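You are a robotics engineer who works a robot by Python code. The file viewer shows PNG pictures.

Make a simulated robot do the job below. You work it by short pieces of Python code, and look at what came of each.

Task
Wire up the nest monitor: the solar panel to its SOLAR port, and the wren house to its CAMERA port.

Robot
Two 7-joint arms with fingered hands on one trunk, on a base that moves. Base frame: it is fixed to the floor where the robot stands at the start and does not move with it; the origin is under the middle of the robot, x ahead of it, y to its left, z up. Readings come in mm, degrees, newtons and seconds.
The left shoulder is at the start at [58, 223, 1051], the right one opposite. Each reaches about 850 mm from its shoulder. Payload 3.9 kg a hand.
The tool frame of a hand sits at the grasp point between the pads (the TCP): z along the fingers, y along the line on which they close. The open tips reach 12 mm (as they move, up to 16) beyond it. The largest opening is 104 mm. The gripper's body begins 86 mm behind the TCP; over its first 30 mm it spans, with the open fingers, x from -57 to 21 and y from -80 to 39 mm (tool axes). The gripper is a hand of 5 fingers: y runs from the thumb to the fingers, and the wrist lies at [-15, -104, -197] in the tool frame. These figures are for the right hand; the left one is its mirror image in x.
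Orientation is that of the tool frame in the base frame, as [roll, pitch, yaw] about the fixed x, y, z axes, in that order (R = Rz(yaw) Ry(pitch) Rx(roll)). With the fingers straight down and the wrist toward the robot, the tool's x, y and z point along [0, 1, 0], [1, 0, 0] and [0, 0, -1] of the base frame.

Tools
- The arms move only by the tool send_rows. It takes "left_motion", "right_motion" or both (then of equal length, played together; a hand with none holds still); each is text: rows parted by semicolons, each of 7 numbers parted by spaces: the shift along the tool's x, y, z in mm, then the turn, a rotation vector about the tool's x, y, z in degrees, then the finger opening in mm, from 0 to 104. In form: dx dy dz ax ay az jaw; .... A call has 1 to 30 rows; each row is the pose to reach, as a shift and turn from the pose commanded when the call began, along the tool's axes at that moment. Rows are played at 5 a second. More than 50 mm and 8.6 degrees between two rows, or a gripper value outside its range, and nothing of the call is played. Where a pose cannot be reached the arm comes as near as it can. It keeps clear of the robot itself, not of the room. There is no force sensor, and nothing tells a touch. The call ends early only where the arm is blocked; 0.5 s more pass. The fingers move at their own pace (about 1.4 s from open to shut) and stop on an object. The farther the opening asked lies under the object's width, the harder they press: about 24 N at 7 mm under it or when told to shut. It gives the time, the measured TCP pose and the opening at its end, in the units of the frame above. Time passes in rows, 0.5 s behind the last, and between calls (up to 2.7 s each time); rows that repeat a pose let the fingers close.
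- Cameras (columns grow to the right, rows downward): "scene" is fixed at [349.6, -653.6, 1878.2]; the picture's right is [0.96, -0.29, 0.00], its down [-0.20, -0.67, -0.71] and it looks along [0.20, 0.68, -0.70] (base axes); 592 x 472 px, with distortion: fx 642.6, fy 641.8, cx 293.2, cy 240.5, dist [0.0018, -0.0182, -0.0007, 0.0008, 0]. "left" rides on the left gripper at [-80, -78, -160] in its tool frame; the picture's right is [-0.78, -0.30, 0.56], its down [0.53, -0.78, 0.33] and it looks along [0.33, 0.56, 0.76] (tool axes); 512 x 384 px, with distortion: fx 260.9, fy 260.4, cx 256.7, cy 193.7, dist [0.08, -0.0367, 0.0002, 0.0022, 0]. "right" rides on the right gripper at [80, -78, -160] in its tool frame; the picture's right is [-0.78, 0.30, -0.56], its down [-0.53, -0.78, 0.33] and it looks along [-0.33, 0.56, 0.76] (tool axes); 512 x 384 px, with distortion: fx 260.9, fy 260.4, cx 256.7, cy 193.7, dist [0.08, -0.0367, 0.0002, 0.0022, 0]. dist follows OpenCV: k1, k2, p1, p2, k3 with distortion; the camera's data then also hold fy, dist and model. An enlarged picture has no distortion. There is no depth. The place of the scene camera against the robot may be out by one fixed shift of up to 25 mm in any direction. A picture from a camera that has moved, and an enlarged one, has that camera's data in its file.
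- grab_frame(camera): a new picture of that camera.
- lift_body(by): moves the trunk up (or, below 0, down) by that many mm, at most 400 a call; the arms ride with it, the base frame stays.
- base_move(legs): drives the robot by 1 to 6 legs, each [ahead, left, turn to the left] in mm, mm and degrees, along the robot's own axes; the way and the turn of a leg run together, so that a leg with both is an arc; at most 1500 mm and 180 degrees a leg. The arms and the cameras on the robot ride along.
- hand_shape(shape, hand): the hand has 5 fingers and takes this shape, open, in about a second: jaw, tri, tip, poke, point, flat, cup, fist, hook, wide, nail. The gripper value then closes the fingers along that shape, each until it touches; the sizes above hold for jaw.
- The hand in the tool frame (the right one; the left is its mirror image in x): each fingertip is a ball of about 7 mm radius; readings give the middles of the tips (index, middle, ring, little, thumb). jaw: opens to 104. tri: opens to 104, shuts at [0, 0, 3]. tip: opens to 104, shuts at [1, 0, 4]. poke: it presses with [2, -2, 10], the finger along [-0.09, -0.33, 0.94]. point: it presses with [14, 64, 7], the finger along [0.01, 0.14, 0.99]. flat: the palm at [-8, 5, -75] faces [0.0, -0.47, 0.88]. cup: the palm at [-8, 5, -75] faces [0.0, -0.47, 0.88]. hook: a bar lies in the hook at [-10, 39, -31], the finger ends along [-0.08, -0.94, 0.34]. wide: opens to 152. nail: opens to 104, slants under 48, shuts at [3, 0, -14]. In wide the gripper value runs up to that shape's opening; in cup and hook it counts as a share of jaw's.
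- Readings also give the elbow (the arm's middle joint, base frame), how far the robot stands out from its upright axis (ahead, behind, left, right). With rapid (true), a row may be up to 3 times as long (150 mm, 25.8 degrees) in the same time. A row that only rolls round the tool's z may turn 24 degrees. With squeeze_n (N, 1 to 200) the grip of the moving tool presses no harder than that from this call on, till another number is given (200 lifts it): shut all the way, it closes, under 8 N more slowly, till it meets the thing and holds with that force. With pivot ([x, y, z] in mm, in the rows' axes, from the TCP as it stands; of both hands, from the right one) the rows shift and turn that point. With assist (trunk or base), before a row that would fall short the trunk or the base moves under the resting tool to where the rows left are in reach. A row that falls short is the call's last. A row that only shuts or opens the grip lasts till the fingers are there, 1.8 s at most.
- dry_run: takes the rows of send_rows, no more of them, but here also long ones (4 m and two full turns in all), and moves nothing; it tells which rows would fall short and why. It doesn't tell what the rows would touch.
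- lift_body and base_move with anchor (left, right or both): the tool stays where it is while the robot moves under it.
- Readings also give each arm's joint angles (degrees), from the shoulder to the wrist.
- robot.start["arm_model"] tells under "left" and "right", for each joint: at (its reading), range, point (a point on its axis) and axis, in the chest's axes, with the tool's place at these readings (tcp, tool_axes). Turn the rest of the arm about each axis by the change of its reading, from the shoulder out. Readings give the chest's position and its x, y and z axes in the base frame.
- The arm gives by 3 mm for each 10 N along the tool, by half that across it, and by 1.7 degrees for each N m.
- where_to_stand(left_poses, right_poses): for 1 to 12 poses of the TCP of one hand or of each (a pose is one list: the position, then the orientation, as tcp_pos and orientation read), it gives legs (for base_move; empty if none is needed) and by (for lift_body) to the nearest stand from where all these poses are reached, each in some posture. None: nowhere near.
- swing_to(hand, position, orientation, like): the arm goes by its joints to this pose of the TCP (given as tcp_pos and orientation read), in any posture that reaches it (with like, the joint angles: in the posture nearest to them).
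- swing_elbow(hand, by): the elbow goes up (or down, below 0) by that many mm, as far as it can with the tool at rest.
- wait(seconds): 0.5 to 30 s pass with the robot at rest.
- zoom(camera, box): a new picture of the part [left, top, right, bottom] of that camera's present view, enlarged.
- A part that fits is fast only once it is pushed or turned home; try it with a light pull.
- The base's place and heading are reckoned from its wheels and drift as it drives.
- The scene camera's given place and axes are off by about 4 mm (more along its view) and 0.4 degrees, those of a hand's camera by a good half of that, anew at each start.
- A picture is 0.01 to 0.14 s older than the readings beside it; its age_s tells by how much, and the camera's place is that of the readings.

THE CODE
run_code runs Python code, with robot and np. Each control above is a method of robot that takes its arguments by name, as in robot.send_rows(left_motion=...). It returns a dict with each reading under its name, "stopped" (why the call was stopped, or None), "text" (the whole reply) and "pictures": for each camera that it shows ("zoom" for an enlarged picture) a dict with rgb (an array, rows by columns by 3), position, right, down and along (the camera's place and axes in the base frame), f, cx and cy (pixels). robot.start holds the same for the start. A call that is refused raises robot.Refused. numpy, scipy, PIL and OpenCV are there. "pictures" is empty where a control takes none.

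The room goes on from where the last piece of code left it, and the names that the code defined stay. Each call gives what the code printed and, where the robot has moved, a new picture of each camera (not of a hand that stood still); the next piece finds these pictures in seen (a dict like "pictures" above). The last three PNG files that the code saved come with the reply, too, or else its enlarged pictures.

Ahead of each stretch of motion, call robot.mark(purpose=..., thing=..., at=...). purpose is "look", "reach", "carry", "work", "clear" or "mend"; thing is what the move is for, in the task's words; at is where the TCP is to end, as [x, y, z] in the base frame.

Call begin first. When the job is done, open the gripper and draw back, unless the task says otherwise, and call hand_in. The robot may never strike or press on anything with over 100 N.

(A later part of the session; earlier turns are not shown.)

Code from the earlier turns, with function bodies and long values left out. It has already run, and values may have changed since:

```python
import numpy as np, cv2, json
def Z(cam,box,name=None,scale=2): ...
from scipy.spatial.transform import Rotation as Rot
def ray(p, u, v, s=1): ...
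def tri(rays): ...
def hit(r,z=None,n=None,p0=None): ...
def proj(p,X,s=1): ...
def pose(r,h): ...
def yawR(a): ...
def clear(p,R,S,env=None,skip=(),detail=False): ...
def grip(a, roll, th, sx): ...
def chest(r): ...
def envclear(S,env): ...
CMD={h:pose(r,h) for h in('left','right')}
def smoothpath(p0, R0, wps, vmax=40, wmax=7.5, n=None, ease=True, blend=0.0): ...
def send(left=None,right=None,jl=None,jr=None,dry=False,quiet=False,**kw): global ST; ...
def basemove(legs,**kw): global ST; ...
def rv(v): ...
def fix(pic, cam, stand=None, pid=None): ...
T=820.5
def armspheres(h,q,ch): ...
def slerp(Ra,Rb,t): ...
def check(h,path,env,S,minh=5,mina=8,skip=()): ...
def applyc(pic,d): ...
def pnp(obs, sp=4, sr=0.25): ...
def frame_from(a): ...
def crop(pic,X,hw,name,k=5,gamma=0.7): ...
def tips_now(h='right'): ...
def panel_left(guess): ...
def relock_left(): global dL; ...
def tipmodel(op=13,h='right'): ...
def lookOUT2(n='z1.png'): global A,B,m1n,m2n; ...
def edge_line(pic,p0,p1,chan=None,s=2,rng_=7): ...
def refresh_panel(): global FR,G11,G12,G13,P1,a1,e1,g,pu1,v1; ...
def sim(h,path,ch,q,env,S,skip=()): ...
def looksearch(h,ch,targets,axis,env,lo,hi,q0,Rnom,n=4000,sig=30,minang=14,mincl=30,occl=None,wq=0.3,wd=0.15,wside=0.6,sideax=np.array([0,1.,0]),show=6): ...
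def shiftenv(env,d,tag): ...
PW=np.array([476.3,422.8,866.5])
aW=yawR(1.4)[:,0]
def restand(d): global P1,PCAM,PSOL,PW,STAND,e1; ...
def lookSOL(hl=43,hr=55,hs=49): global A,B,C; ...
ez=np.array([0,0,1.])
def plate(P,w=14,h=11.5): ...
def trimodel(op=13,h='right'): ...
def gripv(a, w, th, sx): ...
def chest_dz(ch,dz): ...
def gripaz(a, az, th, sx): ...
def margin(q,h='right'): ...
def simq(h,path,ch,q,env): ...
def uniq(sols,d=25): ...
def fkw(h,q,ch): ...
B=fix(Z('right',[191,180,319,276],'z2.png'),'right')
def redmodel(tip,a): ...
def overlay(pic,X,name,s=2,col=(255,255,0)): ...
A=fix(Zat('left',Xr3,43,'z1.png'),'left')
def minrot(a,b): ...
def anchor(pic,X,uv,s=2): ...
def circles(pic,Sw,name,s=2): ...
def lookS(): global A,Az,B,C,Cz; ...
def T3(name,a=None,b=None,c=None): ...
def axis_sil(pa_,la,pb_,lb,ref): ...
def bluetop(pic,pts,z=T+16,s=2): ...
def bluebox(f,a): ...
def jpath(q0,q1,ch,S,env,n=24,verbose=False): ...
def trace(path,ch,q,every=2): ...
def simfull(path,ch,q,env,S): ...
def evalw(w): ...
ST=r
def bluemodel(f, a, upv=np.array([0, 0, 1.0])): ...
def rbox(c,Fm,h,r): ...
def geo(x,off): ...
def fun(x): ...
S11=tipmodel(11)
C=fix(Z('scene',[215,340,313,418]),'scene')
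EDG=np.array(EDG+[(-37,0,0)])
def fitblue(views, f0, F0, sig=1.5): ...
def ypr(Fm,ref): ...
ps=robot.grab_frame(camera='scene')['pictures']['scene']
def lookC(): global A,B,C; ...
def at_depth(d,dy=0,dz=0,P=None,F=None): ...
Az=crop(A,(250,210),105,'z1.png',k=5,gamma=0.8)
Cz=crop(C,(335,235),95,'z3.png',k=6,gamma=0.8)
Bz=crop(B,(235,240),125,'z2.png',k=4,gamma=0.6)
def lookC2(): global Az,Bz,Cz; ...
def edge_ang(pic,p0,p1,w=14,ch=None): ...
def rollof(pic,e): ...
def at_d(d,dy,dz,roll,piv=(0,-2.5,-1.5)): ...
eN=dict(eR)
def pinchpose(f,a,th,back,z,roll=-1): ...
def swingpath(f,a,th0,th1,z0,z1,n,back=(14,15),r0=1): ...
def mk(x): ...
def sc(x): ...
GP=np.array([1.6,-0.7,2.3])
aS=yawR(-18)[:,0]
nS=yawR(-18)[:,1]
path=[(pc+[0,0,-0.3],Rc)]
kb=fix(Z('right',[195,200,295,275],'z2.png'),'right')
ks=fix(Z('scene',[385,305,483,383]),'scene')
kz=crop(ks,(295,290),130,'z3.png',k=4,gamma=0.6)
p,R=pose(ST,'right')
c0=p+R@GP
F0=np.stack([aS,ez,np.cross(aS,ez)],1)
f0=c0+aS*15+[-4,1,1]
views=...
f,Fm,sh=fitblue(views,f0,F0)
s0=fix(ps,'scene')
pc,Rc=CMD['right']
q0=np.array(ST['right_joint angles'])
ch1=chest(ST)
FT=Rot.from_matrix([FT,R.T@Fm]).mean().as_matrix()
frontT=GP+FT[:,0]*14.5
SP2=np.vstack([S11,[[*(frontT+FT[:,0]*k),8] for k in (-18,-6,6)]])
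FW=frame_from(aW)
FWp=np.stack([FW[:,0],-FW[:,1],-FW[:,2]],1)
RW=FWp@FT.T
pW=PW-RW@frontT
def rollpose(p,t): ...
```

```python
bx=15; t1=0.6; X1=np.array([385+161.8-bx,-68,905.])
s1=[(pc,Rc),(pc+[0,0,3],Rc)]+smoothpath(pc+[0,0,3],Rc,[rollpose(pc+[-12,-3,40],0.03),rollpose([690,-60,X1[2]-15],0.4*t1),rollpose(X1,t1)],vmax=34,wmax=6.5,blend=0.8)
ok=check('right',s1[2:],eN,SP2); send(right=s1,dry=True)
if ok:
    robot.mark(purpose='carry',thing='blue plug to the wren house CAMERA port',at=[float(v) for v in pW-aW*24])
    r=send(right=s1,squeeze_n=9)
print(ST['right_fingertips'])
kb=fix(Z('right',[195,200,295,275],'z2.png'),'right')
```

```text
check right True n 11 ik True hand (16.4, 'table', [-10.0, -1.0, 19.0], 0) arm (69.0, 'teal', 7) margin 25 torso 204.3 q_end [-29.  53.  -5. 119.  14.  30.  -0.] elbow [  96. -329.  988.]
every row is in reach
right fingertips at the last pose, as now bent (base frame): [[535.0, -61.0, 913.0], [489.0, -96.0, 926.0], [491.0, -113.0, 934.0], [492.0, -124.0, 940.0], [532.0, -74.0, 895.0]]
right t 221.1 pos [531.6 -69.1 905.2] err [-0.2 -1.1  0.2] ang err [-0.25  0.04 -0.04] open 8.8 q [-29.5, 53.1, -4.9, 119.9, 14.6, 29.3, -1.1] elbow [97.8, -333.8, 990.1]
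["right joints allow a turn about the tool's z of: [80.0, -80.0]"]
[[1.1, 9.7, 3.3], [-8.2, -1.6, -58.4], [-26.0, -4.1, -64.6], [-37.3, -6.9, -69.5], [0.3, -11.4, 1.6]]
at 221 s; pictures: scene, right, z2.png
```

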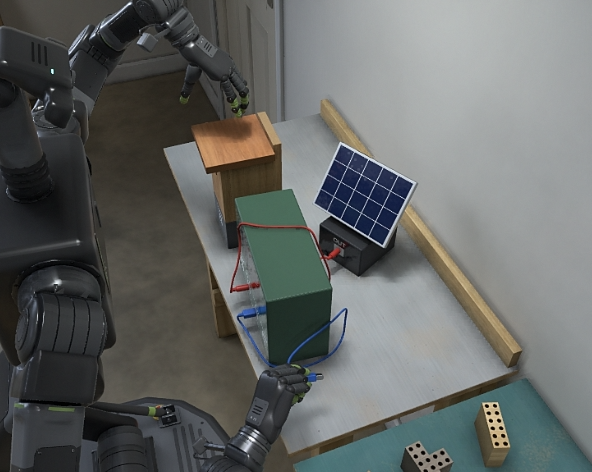

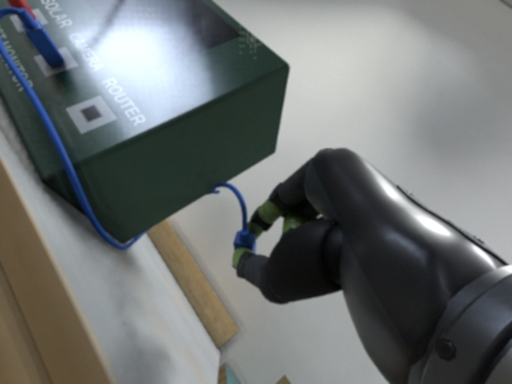

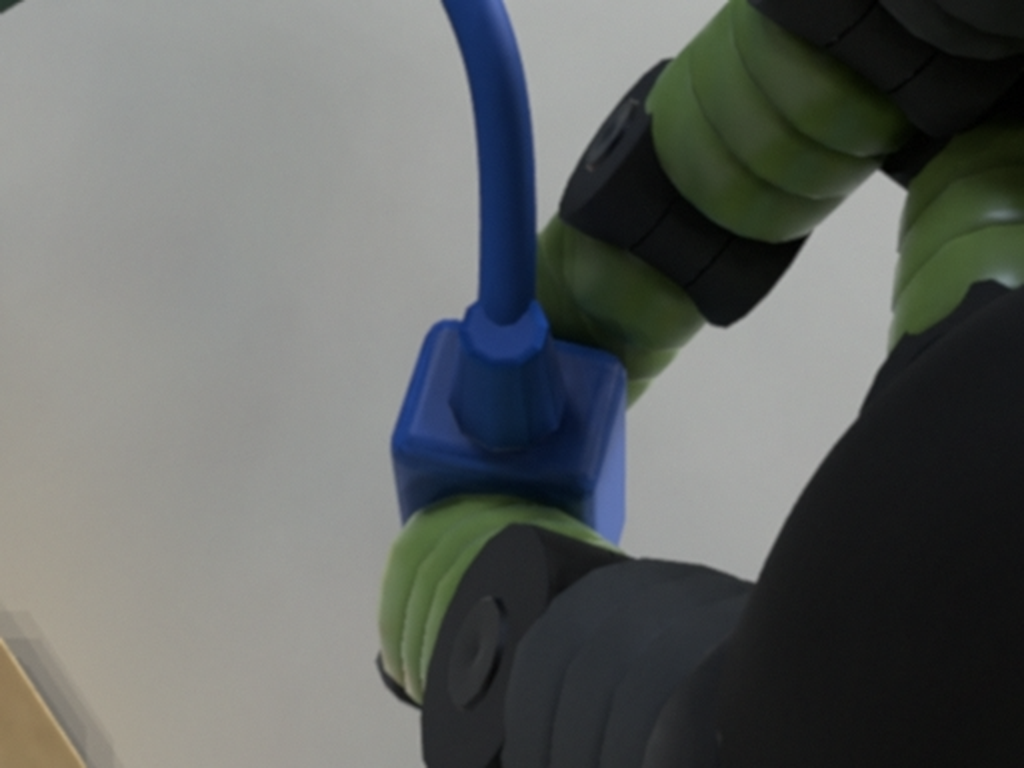

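```python
pL0=pose(ST,'left')
r=basemove([[-147,0,0],[0,290,0]])
kb=fix(Z('right',[195,200,295,275],'z2.png'),'right')
```

```text
time_s: 224.7
left_tcp_pos: [344.4, 737.9, 1147.3]
left_orientation: [-174.6, -2.3, 58.9]
left_opening: 103.5
left_shape: jaw
left_fingertips: [[-5.4, 58.5, 2.7], [11.3, 58.9, 3.6], [28.2, 59.6, -0.5], [42.6, 57.1, -19.0], [-0.3, -58.9, 1.6]]
left_joint angles: [82.0, 74.8, -35.3, 125.5, 101.3, -98.6, 20.7]
left_elbow: [140.5, 982.4, 1169.7]
right_tcp_pos: [383.2, 221.2, 904.2]
right_orientation: [113.8, 26.4, 123.7]
right_opening: 9.6
right_shape: tip
right_fingertips: [[1.1, 9.7, 3.3], [-8.2, -1.6, -58.4], [-26.0, -4.1, -64.6], [-37.0, -6.0, -71.2], [0.8, -12.0, 2.6]]
right_joint angles: [-29.3, 53.0, -5.0, 119.8, 14.5, 29.2, -1.1]
right_elbow: [-54.9, -37.8, 989.5]
robot x, y, heading: [18.7, 445.8, -0.5]
chest position: [-3.6, 444.9, 1169.6]
chest axes: [[0.9991, -0.0047, -0.0421], [0.0046, 1.0, -0.0009], [0.0421, 0.0007, 0.9991]]
at 225 s; pictures: scene, right, left, z2.png
```

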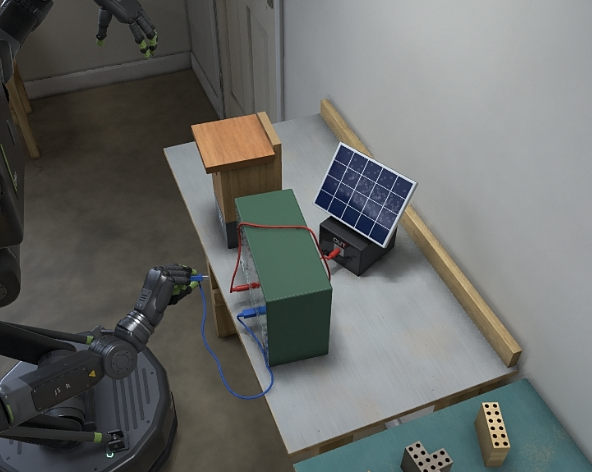

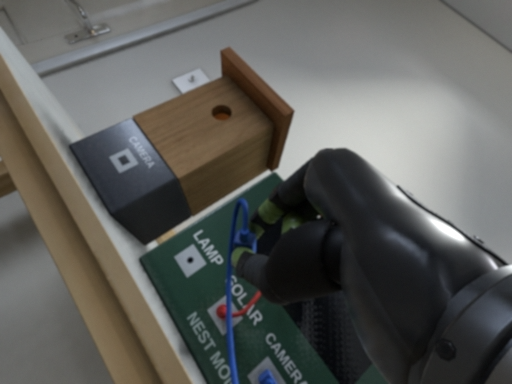

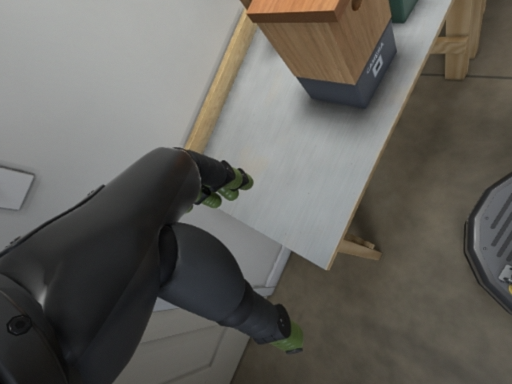

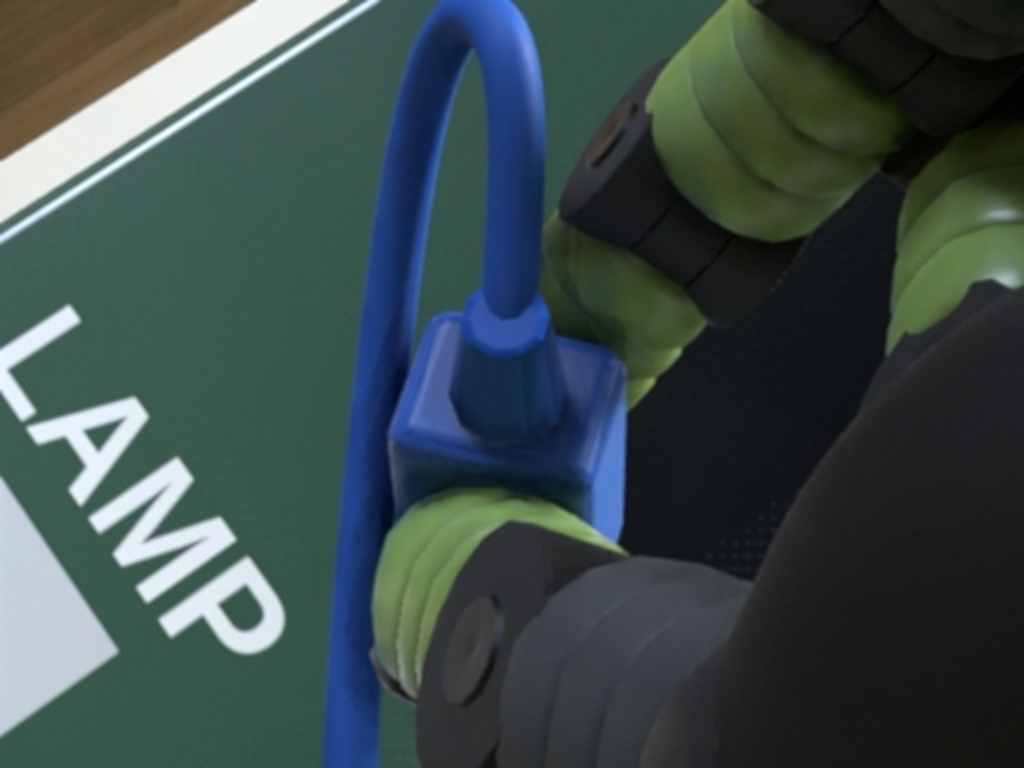

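```python
ks=fix(Z('scene',[150,240,248,318],'z3.png'),'scene')
kl=fix(Z('left',[335,33,421,97],'z1.png'),'left')
kr=fix(Z('right',[80,128,166,192],'z2.png'),'right')
print(proj(kl,PW,2),proj(kr,PW,2))
```

```text
[[516.32 407.11]] [[535.99 339.79]]
at 225 s; pictures: z3.png, z1.png, z2.png
```

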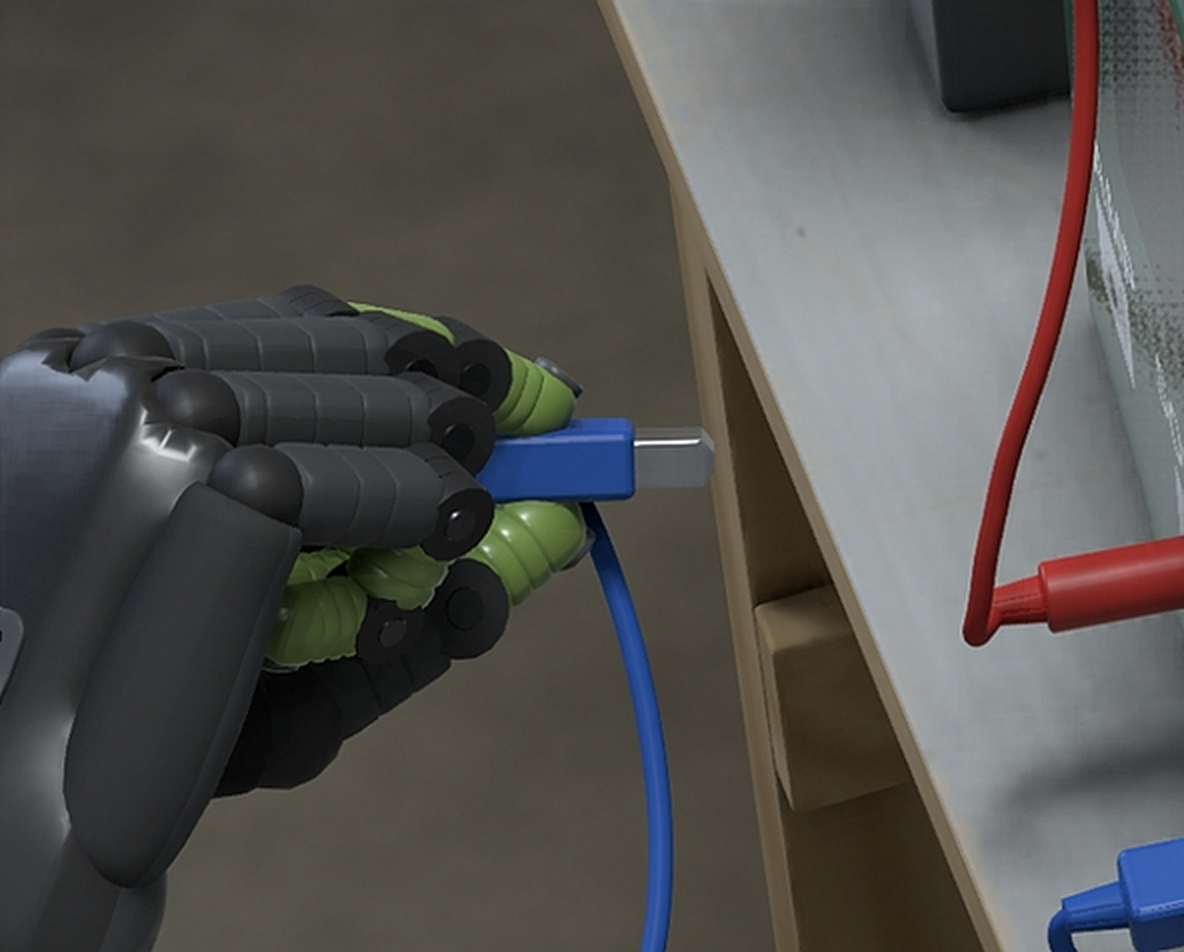

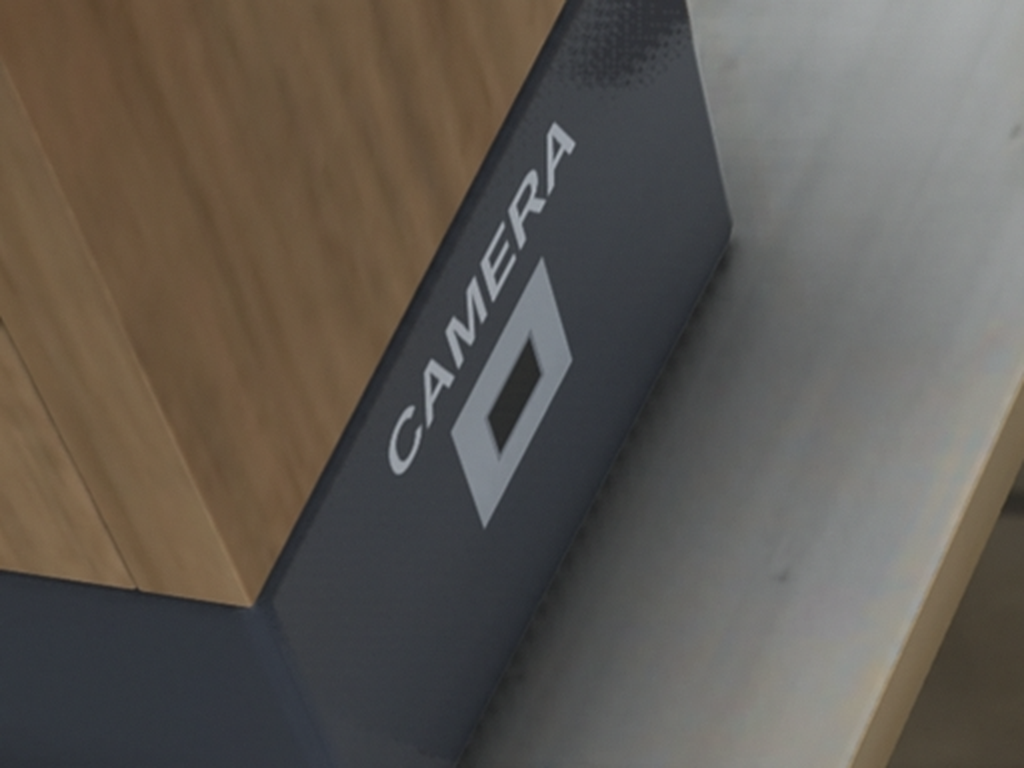

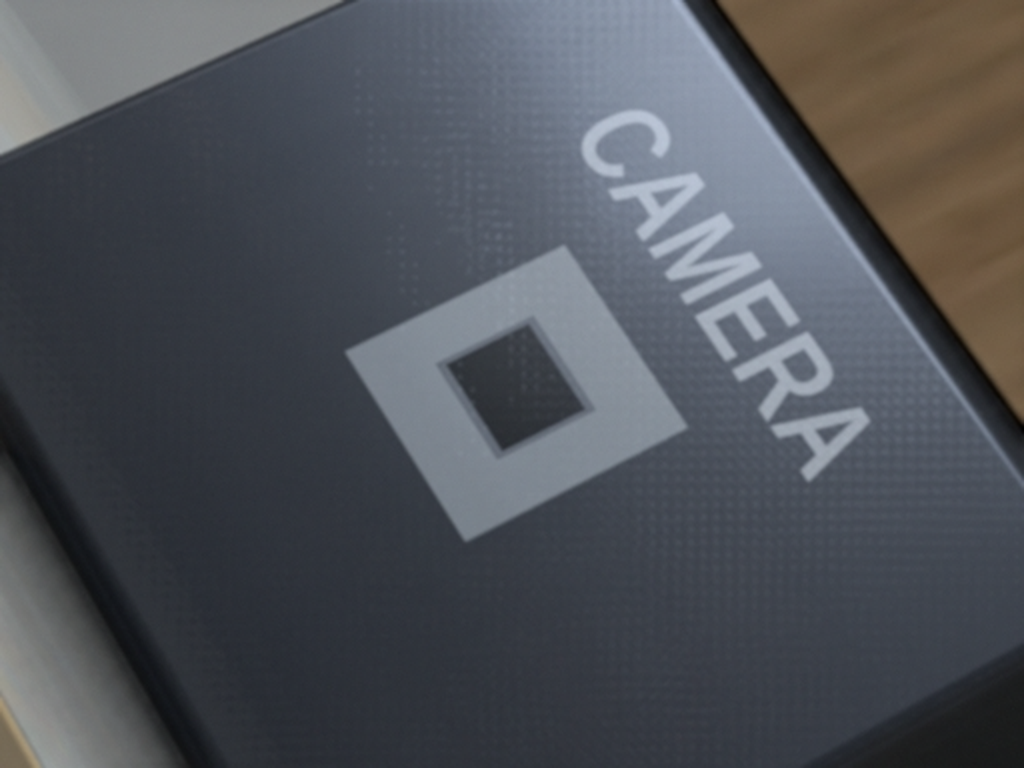

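```python
L_={'tr':(542,256),'tl':(450,430),'bl':(484,529),'br':(573,360),'c':(513,394)}; R_={'tl':(564,245),'tr':(689,427),'br':(466,542),'bl':(345,352),'c':(517,388)}
XX={k:tri([ray(kl,*L_[k],2),ray(kr,*R_[k],2)]) for k in L_}
for k,v in XX.items(): print(k,v[0].round(1),v[1])
w_=XX['tl'][0]+XX['bl'][0]-XX['tr'][0]-XX['br'][0]; print('yaw',np.degrees(np.arctan2(-w_[0],w_[1])),'roll',np.degrees(np.arctan2(w_[2],w_[1])))
for nm,pic,a,b in (('L wood edge',kl,(250,605),(565,0)),('L bottom',kl,(462,768),(733,232)),('R wood',kr,(718,0),(1024,425)),('R bottom',kr,(0,425),(195,768))):
    z=T+(80 if 'wood' in nm else 0); P_=[hit(ray(pic,*u,2),z) for u in (a,b)]; v=P_[0]-P_[1]; print(nm,np.round(P_),np.degrees(np.arctan2(-v[0],v[1])).round(1))
print('left only',hit(ray(kl,513,394,2),866.5),'right only',hit(ray(kr,517,388,2),n=aW,p0=PW))
```

```text
tr [478.  404.8 874.9] [0.9, 0.9]
tl [477.6 432.9 874.9] [1.0, 1.0]
bl [477.5 433.1 850.7] [0.8, 0.8]
br [477.9 404.8 850.7] [0.8, 0.8]
c [477.6 418.9 862.9] [0.9, 0.9]
yaw 0.8756136622329234 roll 0.004592829171760606
L wood edge [[480. 476. 900.]
 [481. 383. 900.]] 0.9
L bottom [[477. 455. 820.]
 [480. 361. 820.]] 1.9
R wood [[462. 440. 900.]
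 [466. 377. 900.]] 3.4
R bottom [[466. 434. 820.]
 [465. 386. 820.]] -1.3
left only [476.54 420.16 866.5 ] right only [475.11 417.68 862.37]
at 225 s; pictures: none, as the robot has not moved
```

```python
PW=np.array([475.8,421.8,866.0]); aW=yawR(1.1)[:,0]; FW=frame_from(aW); yW=FW[:,1]; FWp=np.stack([FW[:,0],-FW[:,1],-FW[:,2]],1)
RW=FWp@FT.T; pW=PW-RW@frontT; X2,R2=CMD['right']
s2=smoothpath(X2,R2,[(np.array([395,330,885.]),slerp(R2,RW,0.75)),(pW-aW*50+[0,-8,3],RW),(pW-aW*26,RW)],vmax=32,wmax=6.5,blend=0.8)
if check('right',s2,eN,SP2): r=send(right=s2)
def lookW():
    global A,B,C,Az,Bz,Cz
    A=fix(Z('left',[345,35,431,99]),'left'); B=fix(Z('right',[195,205,291,277]),'right'); C=fix(Z('scene',[170,175,268,253]),'scene')
    Az=crop(A,(250,190),105,'z1.png',k=5,gamma=0.7); Cz=crop(C,(290,255),105,'z3.png',k=5,gamma=0.7); Bz=crop(B,(245,220),125,'z2.png',k=4,gamma=0.6)
lookW(); print(ST['right_fingertips'])
```

```text
check right True n 9 ik True hand (11.2, 'wren', [-10.0, -1.0, 19.0], 8) arm (107.3, 'table', 8) margin 26 torso 54.6 q_end [  0.  15. -35.  86.  11.  53.   2.] elbow [ 37. 146. 849.]
right t 227.7 pos [435.2 417.4 866.4] err [ 0.91 -0.99 -0.2 ] ang err [-0.37  0.18 -0.09] open 9.7 q [-0.4, 15.4, -33.9, 86.9, 10.2, 52.7, 2.6] elbow [38.7, 142.3, 848.3]
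["right joints allow a turn about the tool's z of: [60.0, -120.0]"]
[[1.1, 9.7, 3.3], [-8.2, -1.6, -58.4], [-26.0, -4.1, -64.6], [-37.0, -6.0, -71.2], [0.8, -12.0, 2.6]]
at 228 s; pictures: scene, right, z1.png, z3.png, z2.png
```

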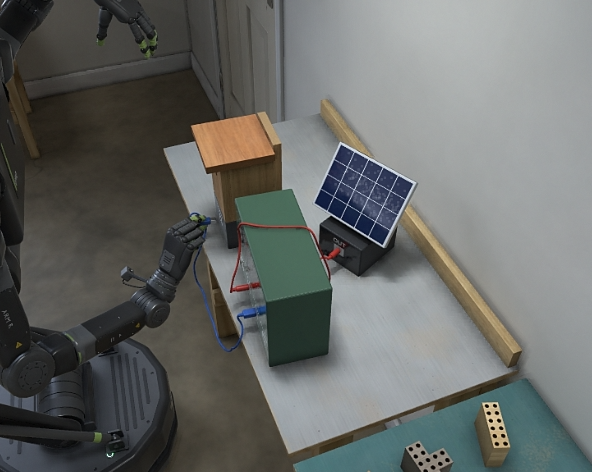

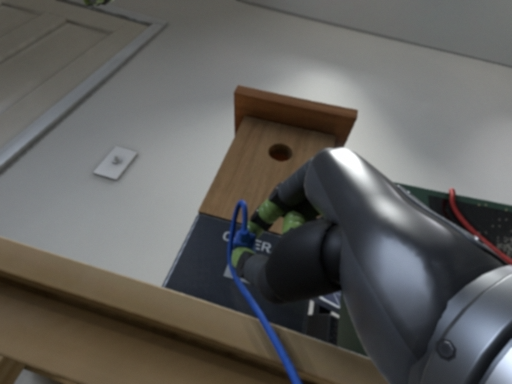

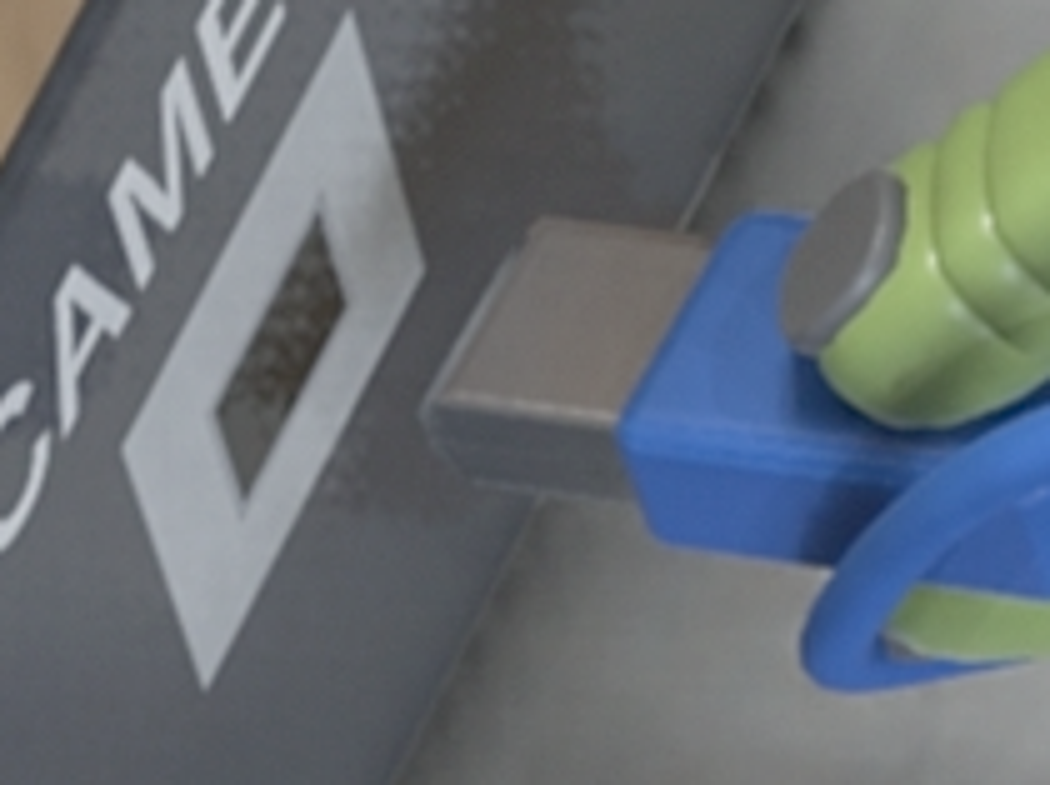

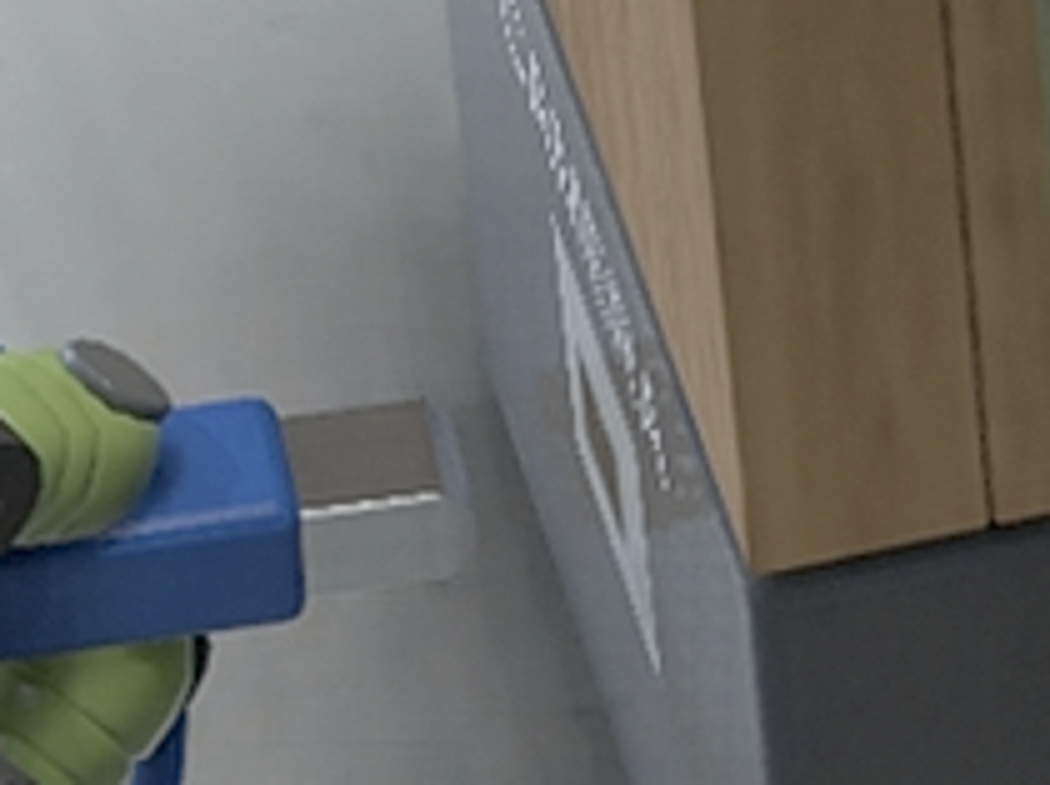

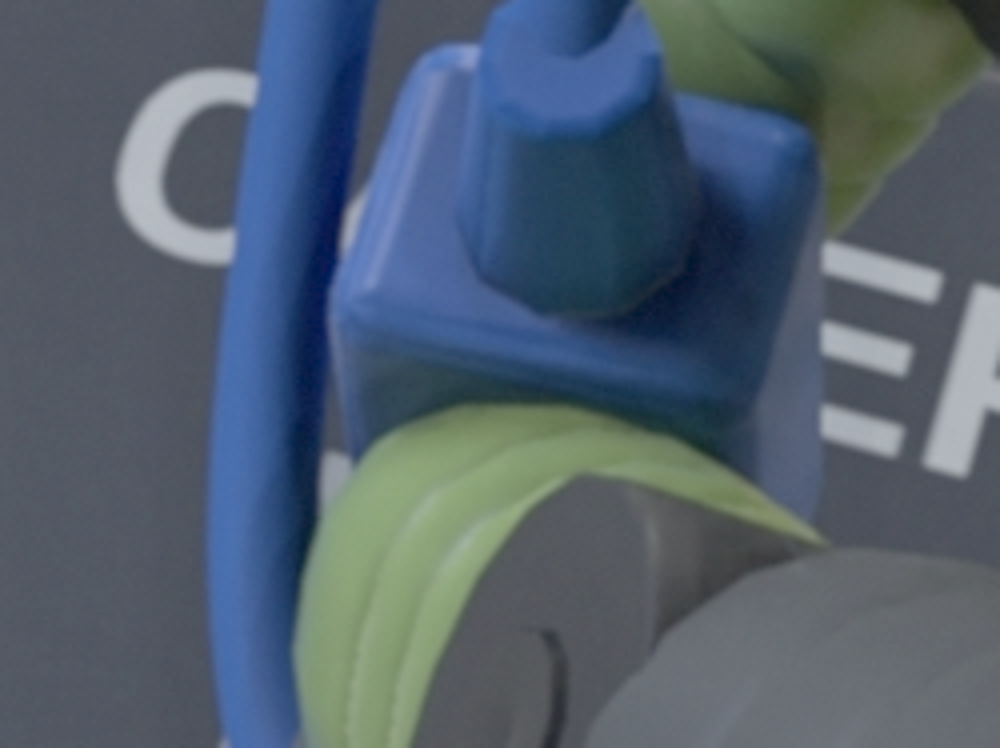

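```python
def plateW(P,w=14,h=11.5): return dict(tr=P-yW*w+ez*h,tl=P+yW*w+ez*h,br=P-yW*w-ez*h,bl=P+yW*w-ez*h,c=P)
pw=plateW(PW,13.9,11.7)
dAw=pnp([(Az,pw['tr'],(351,8),1,4),(Az,pw['tl'],(120,451),1,4),(Az,pw['bl'],(205,692),1,4),(Az,pw['br'],(426,270),1,4),(Az,PW,(280,357),1,4)])
A2=applyc(Az,dAw); C2=anchor(Cz,PW,(604,449),1); shW=C2['position']-Cz['position']
print({k:proj(C2,v)[0].round() for k,v in pw.items()},shW)
p,R=pose(ST,'right'); f0=p+R@frontT; F0=FW
views=[(A2,1,[(765,212),(740,218),(680,322),(617,425),(622,455),(652,535),(672,546),(830,566),(805,216)],[(545,217),(700,235),(525,238),(470,325),(422,408),(430,440),(470,483),(630,503)],[],0.3),
(C2,1,[(175,407),(255,397),(275,408),(298,500),(305,600),(292,618),(200,631),(20,657)],[(285,416),(425,397),(452,420),(470,510),(472,555),(455,578),(310,597)],[],0.4),
(Bz,1,[(450,43),(420,60),(375,170),(332,285),(335,370),(348,450),(700,97),(795,122),(820,150),(823,300),(822,480)],None,[],4)]
f,Fm,sh=fitblue(views,f0,F0)
print('front rel',FW.T@(f-PW),'tip rel',FW.T@(f+13.4*Fm[:,0]-PW),'ypr',ypr(Fm,FW))
for pic,n,o in zip((A2,C2,Bz),('z1.png','z3.png','z2.png'),sh):
    overlay(pic,np.r_[f+o+EDG@Fm.T,np.array(list(pw.values()))],n,s=1)
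def rollW(pic,e,horiz=True):
    X=[hit(ray(pic,*u),n=aW,p0=PW) for u in e]; v=FW.T@(X[1]-X[0]); return np.degrees(np.arctan(v[2]/v[1]) if horiz else np.arctan(-v[1]/v[2])).round(1)
for nm,a,b,ch,hz in (('rear left edge',(410,85),(345,250),(-1,0,1),False),('rear top',(690,96),(785,119),(0,-1,1),True)):
    e=edge_ang(Bz,a,b,ch=ch); print(nm,np.round(e),rollW(Bz,e,hz))
```

```text
corr [ 1.38 -3.42 -4.28  0.08 -0.02 -0.08] res [ 0.2  1.2  0.8  0.1  0.  -0.9 -0.3 -0.7 -0.8  0.2]
{'tr': array([633., 456.]), 'tl': array([550., 217.]), 'br': array([658., 682.]), 'bl': array([575., 443.]), 'c': array([604., 449.])} [ 1.05 -0.79 -0.7 ]
rms 1.72 sd [0.3 0.3 0.4 1.1 0.8 0.5] shifts [-0.1 -0.  -0.   0.2  0.   0.1  7.8  2.2 -2.2]
front rel [-24.25  -0.65   1.56] tip rel [-10.89  -1.25   0.75] ypr [-2.5  3.5 -1.3]
rear left edge [[400.  82.]
 [350. 251.]] -3.2
rear top [[691.  93.]
 [786. 113.]] -3.8
at 228 s; pictures: z1.png, z3.png, z2.png
```

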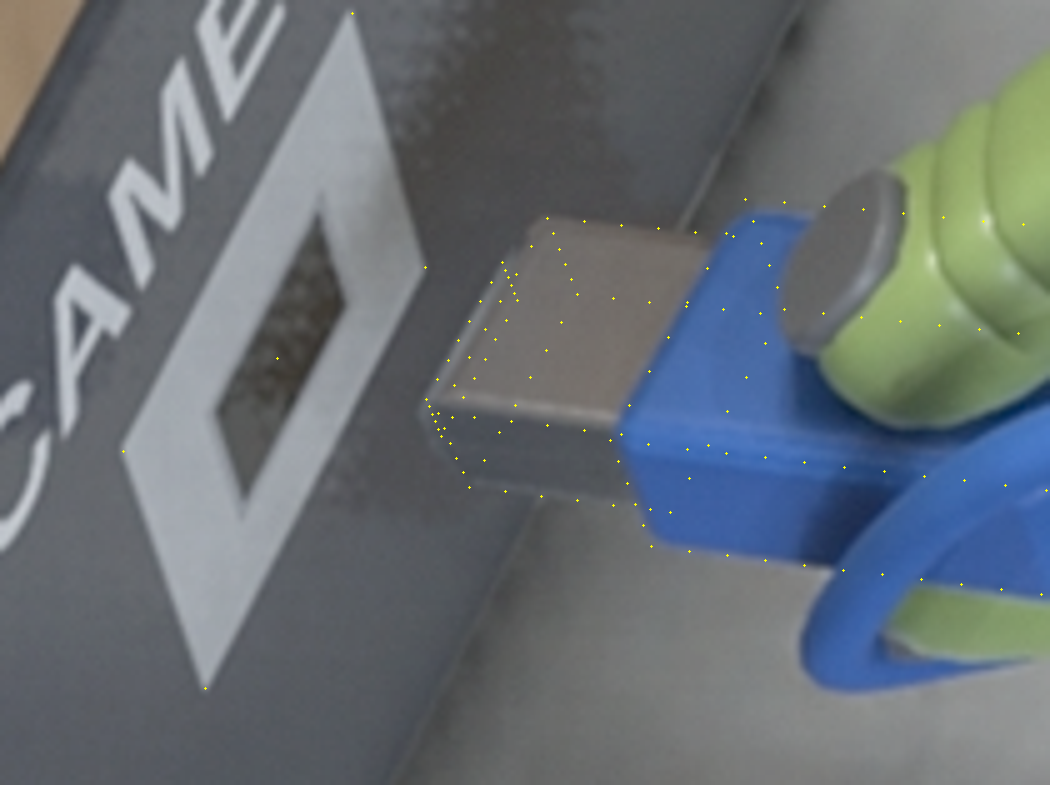

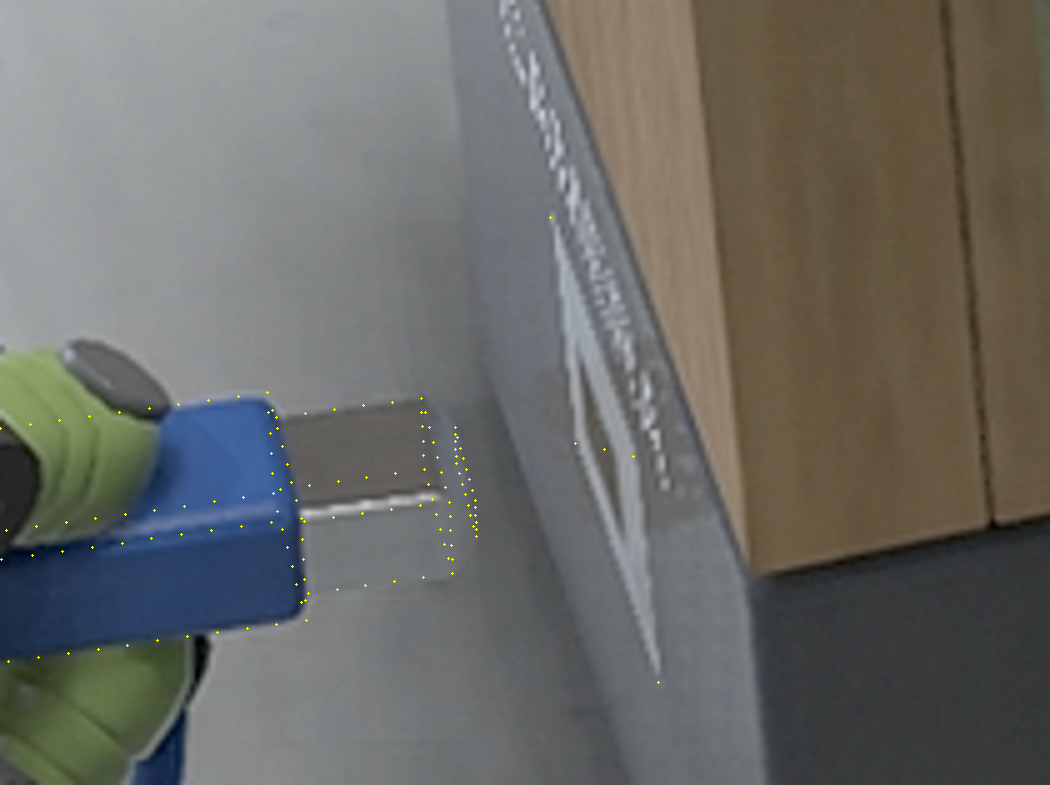

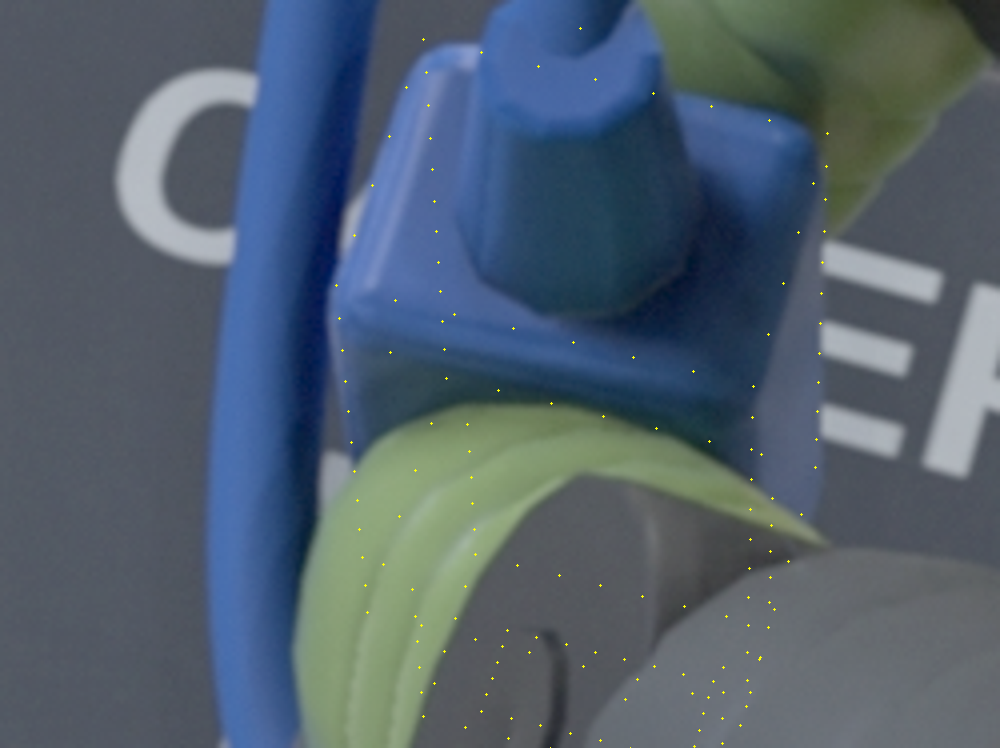

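```python
pc,Rc=CMD['right']
Fest=FW@Rot.from_euler('ZYX',[-2.3,3.3,-2.3],degrees=True).as_matrix()
tip=PW+FW@np.array([-10.9,-1.25,1.2])
FT=Rc.T@Fest; tipT=Rc.T@(tip-pc)
def at_w(d,dy=0,dz=0,roll=0,yaw=0,pitch=0):
    F_=FW@Rot.from_euler('ZYX',[yaw,pitch,roll],degrees=True).as_matrix(); R_=F_@FT.T
    return (PW+FW@np.array([d,dy,dz])-R_@tipT,R_)
path=[(0.5*(pc+at_w(-7)[0]),slerp(Rc,at_w(0)[1],0.6)),at_w(-5),at_w(-2),at_w(0.5),at_w(2.5),at_w(4)]
check('right',path+[at_w(13.4)],eN,S11)
print(clear(*at_w(13.4),S11,eN,detail=True)['table'])
robot.mark(purpose='work',thing='blue plug into the wren house CAMERA port',at=[float(x) for x in at_w(13.4)[0]])
r=send(right=path)
def lookW():
    global A,B,C,Az,Bz,Cz
    A=fix(Z('left',[345,35,431,99]),'left'); B=fix(Z('right',[195,205,291,277]),'right'); C=fix(Z('scene',[170,175,268,253]),'scene')
    Az=crop(A,(230,190),105,'z1.png',k=5,gamma=0.7); Cz=crop(C,(290,255),105,'z3.png',k=5,gamma=0.7); Bz=crop(B,(245,220),125,'z2.png',k=4,gamma=0.6)
lookW(); print(ST['right_fingertips'])
```

```text
check right False n 7 ik True hand (3.6, 'table', [0.0, -23.0, -50.0], 6) arm (79.4, 'table', 6) margin 36 torso 61.5 q_end [  6.  13. -35.  76.  10.  61.   7.] elbow [ 72. 158. 849.]
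(3.6, [0.0, -23.0, -50.0])
right t 229.5 pos [448.3 418.3 863.6] err [-1.05 -0.49  0.07] ang err [ 0.1  -0.08 -0.09] open 9.7 q [4.5, 13.9, -35.1, 78.8, 9.7, 60.4, 5.7] elbow [63.3, 154.3, 846.3]
["right joints allow a turn about the tool's z of: [70.0, -120.0]"]
[[1.1, 9.7, 3.3], [-8.2, -1.6, -58.4], [-26.0, -4.1, -64.6], [-37.0, -6.0, -71.2], [0.8, -12.0, 2.6]]
at 230 s; pictures: scene, right, z1.png, z3.png, z2.png
```

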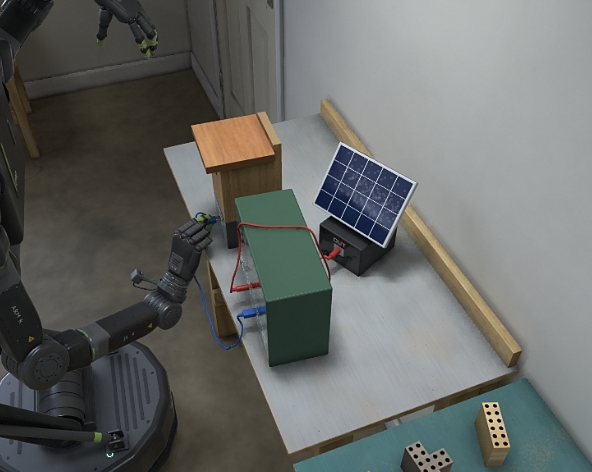

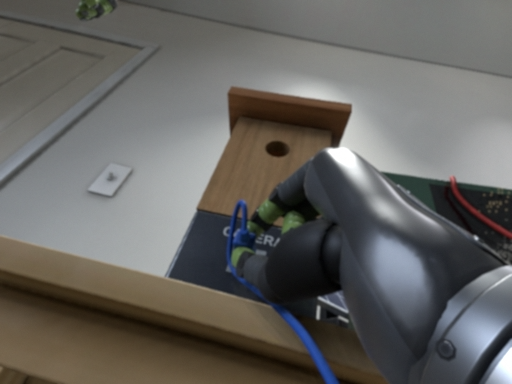

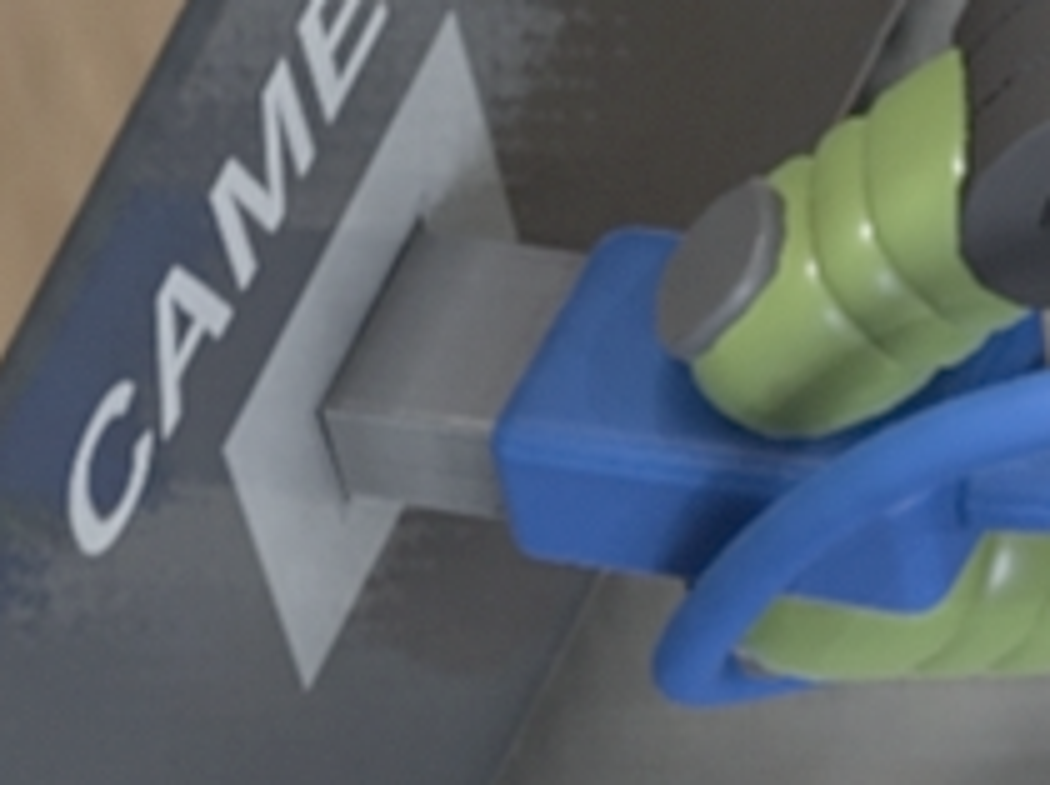

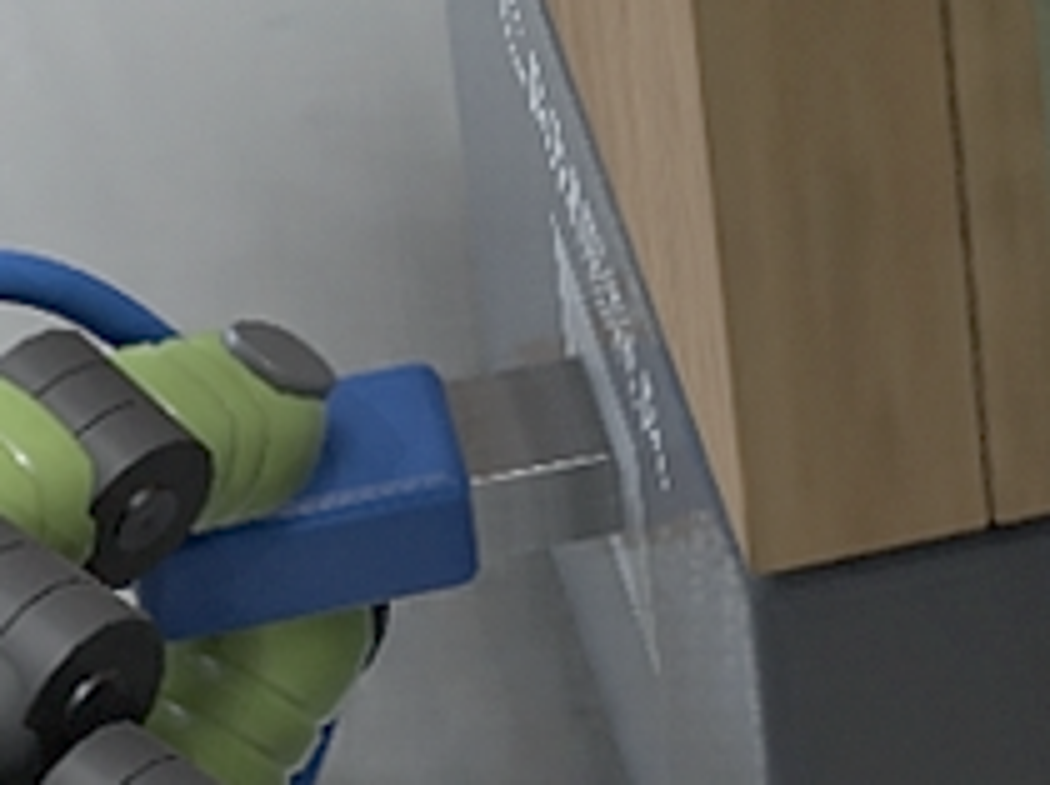

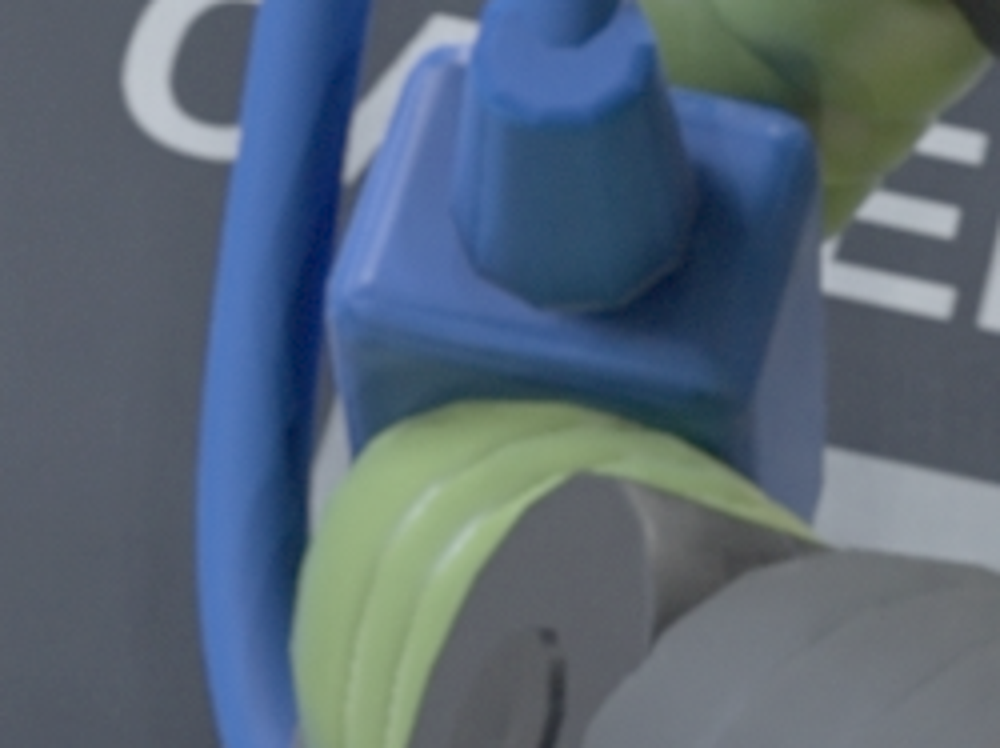

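```python
def fitW(bA,mA,bC,mC,tl,d):
    A2=anchor(applyc(Az,dAw),pw['tl'],tl,1); C2=dict(Cz); C2['position']=Cz['position']+shW
    f,Fm,sh=fitblue([(A2,1,bA,mA,[],0.2),(C2,1,bC,mC,[],0.3)],PW+aW*(d-13.4),FW)
    print('front rel',FW.T@(f-PW),'tip rel',FW.T@(f+13.4*Fm[:,0]-PW),'ypr',ypr(Fm,FW)); return f,Fm
f,Fm=fitW([(635,226),(607,235),(550,335),(494,430),(497,462),(520,545),(540,559),(690,578),(800,598),(915,613),(680,232)],[(432,228),(580,250),(350,495),(498,517)],
 [(340,379),(420,363),(440,374),(468,470),(479,565),(465,584),(380,603),(170,641)],[(450,382),(575,357),(485,558),(615,532)],(222,451),3)
for nm,a,b,ch,hz in (('rear left edge',(403,80),(345,245),(-1,0,1),False),('rear top',(685,88),(785,112),(0,-1,1),True),('plate top',(840,447),(990,478),None,True)):
    e=edge_ang(Bz,a,b,ch=ch); print(nm,np.round(e),rollW(Bz,e,hz))
Z('left',[370,10,490,100],'z1.png'); Z('right',[200,220,360,340],'z2.png'); Z('scene',[160,190,258,268],'z3.png')
```

```text
rms 1.14 sd [0.3 0.2 0.3 1.8 0.5 0.3] shifts [-0.1 -0.  -0.   0.4  0.1  0.1]
front rel [-11.42   0.71   0.14] tip rel [ 1.97  0.29 -0.01] ypr [-1.8  0.6 -0.4]
rear left edge [[405.  81.]
 [341. 244.]] 3.0
rear top [[685.  87.]
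 [786. 108.]] -1.0
plate top [[840. 449.]
 [989. 483.]] 0.2
at 230 s; pictures: z1.png, z2.png, z3.png
```

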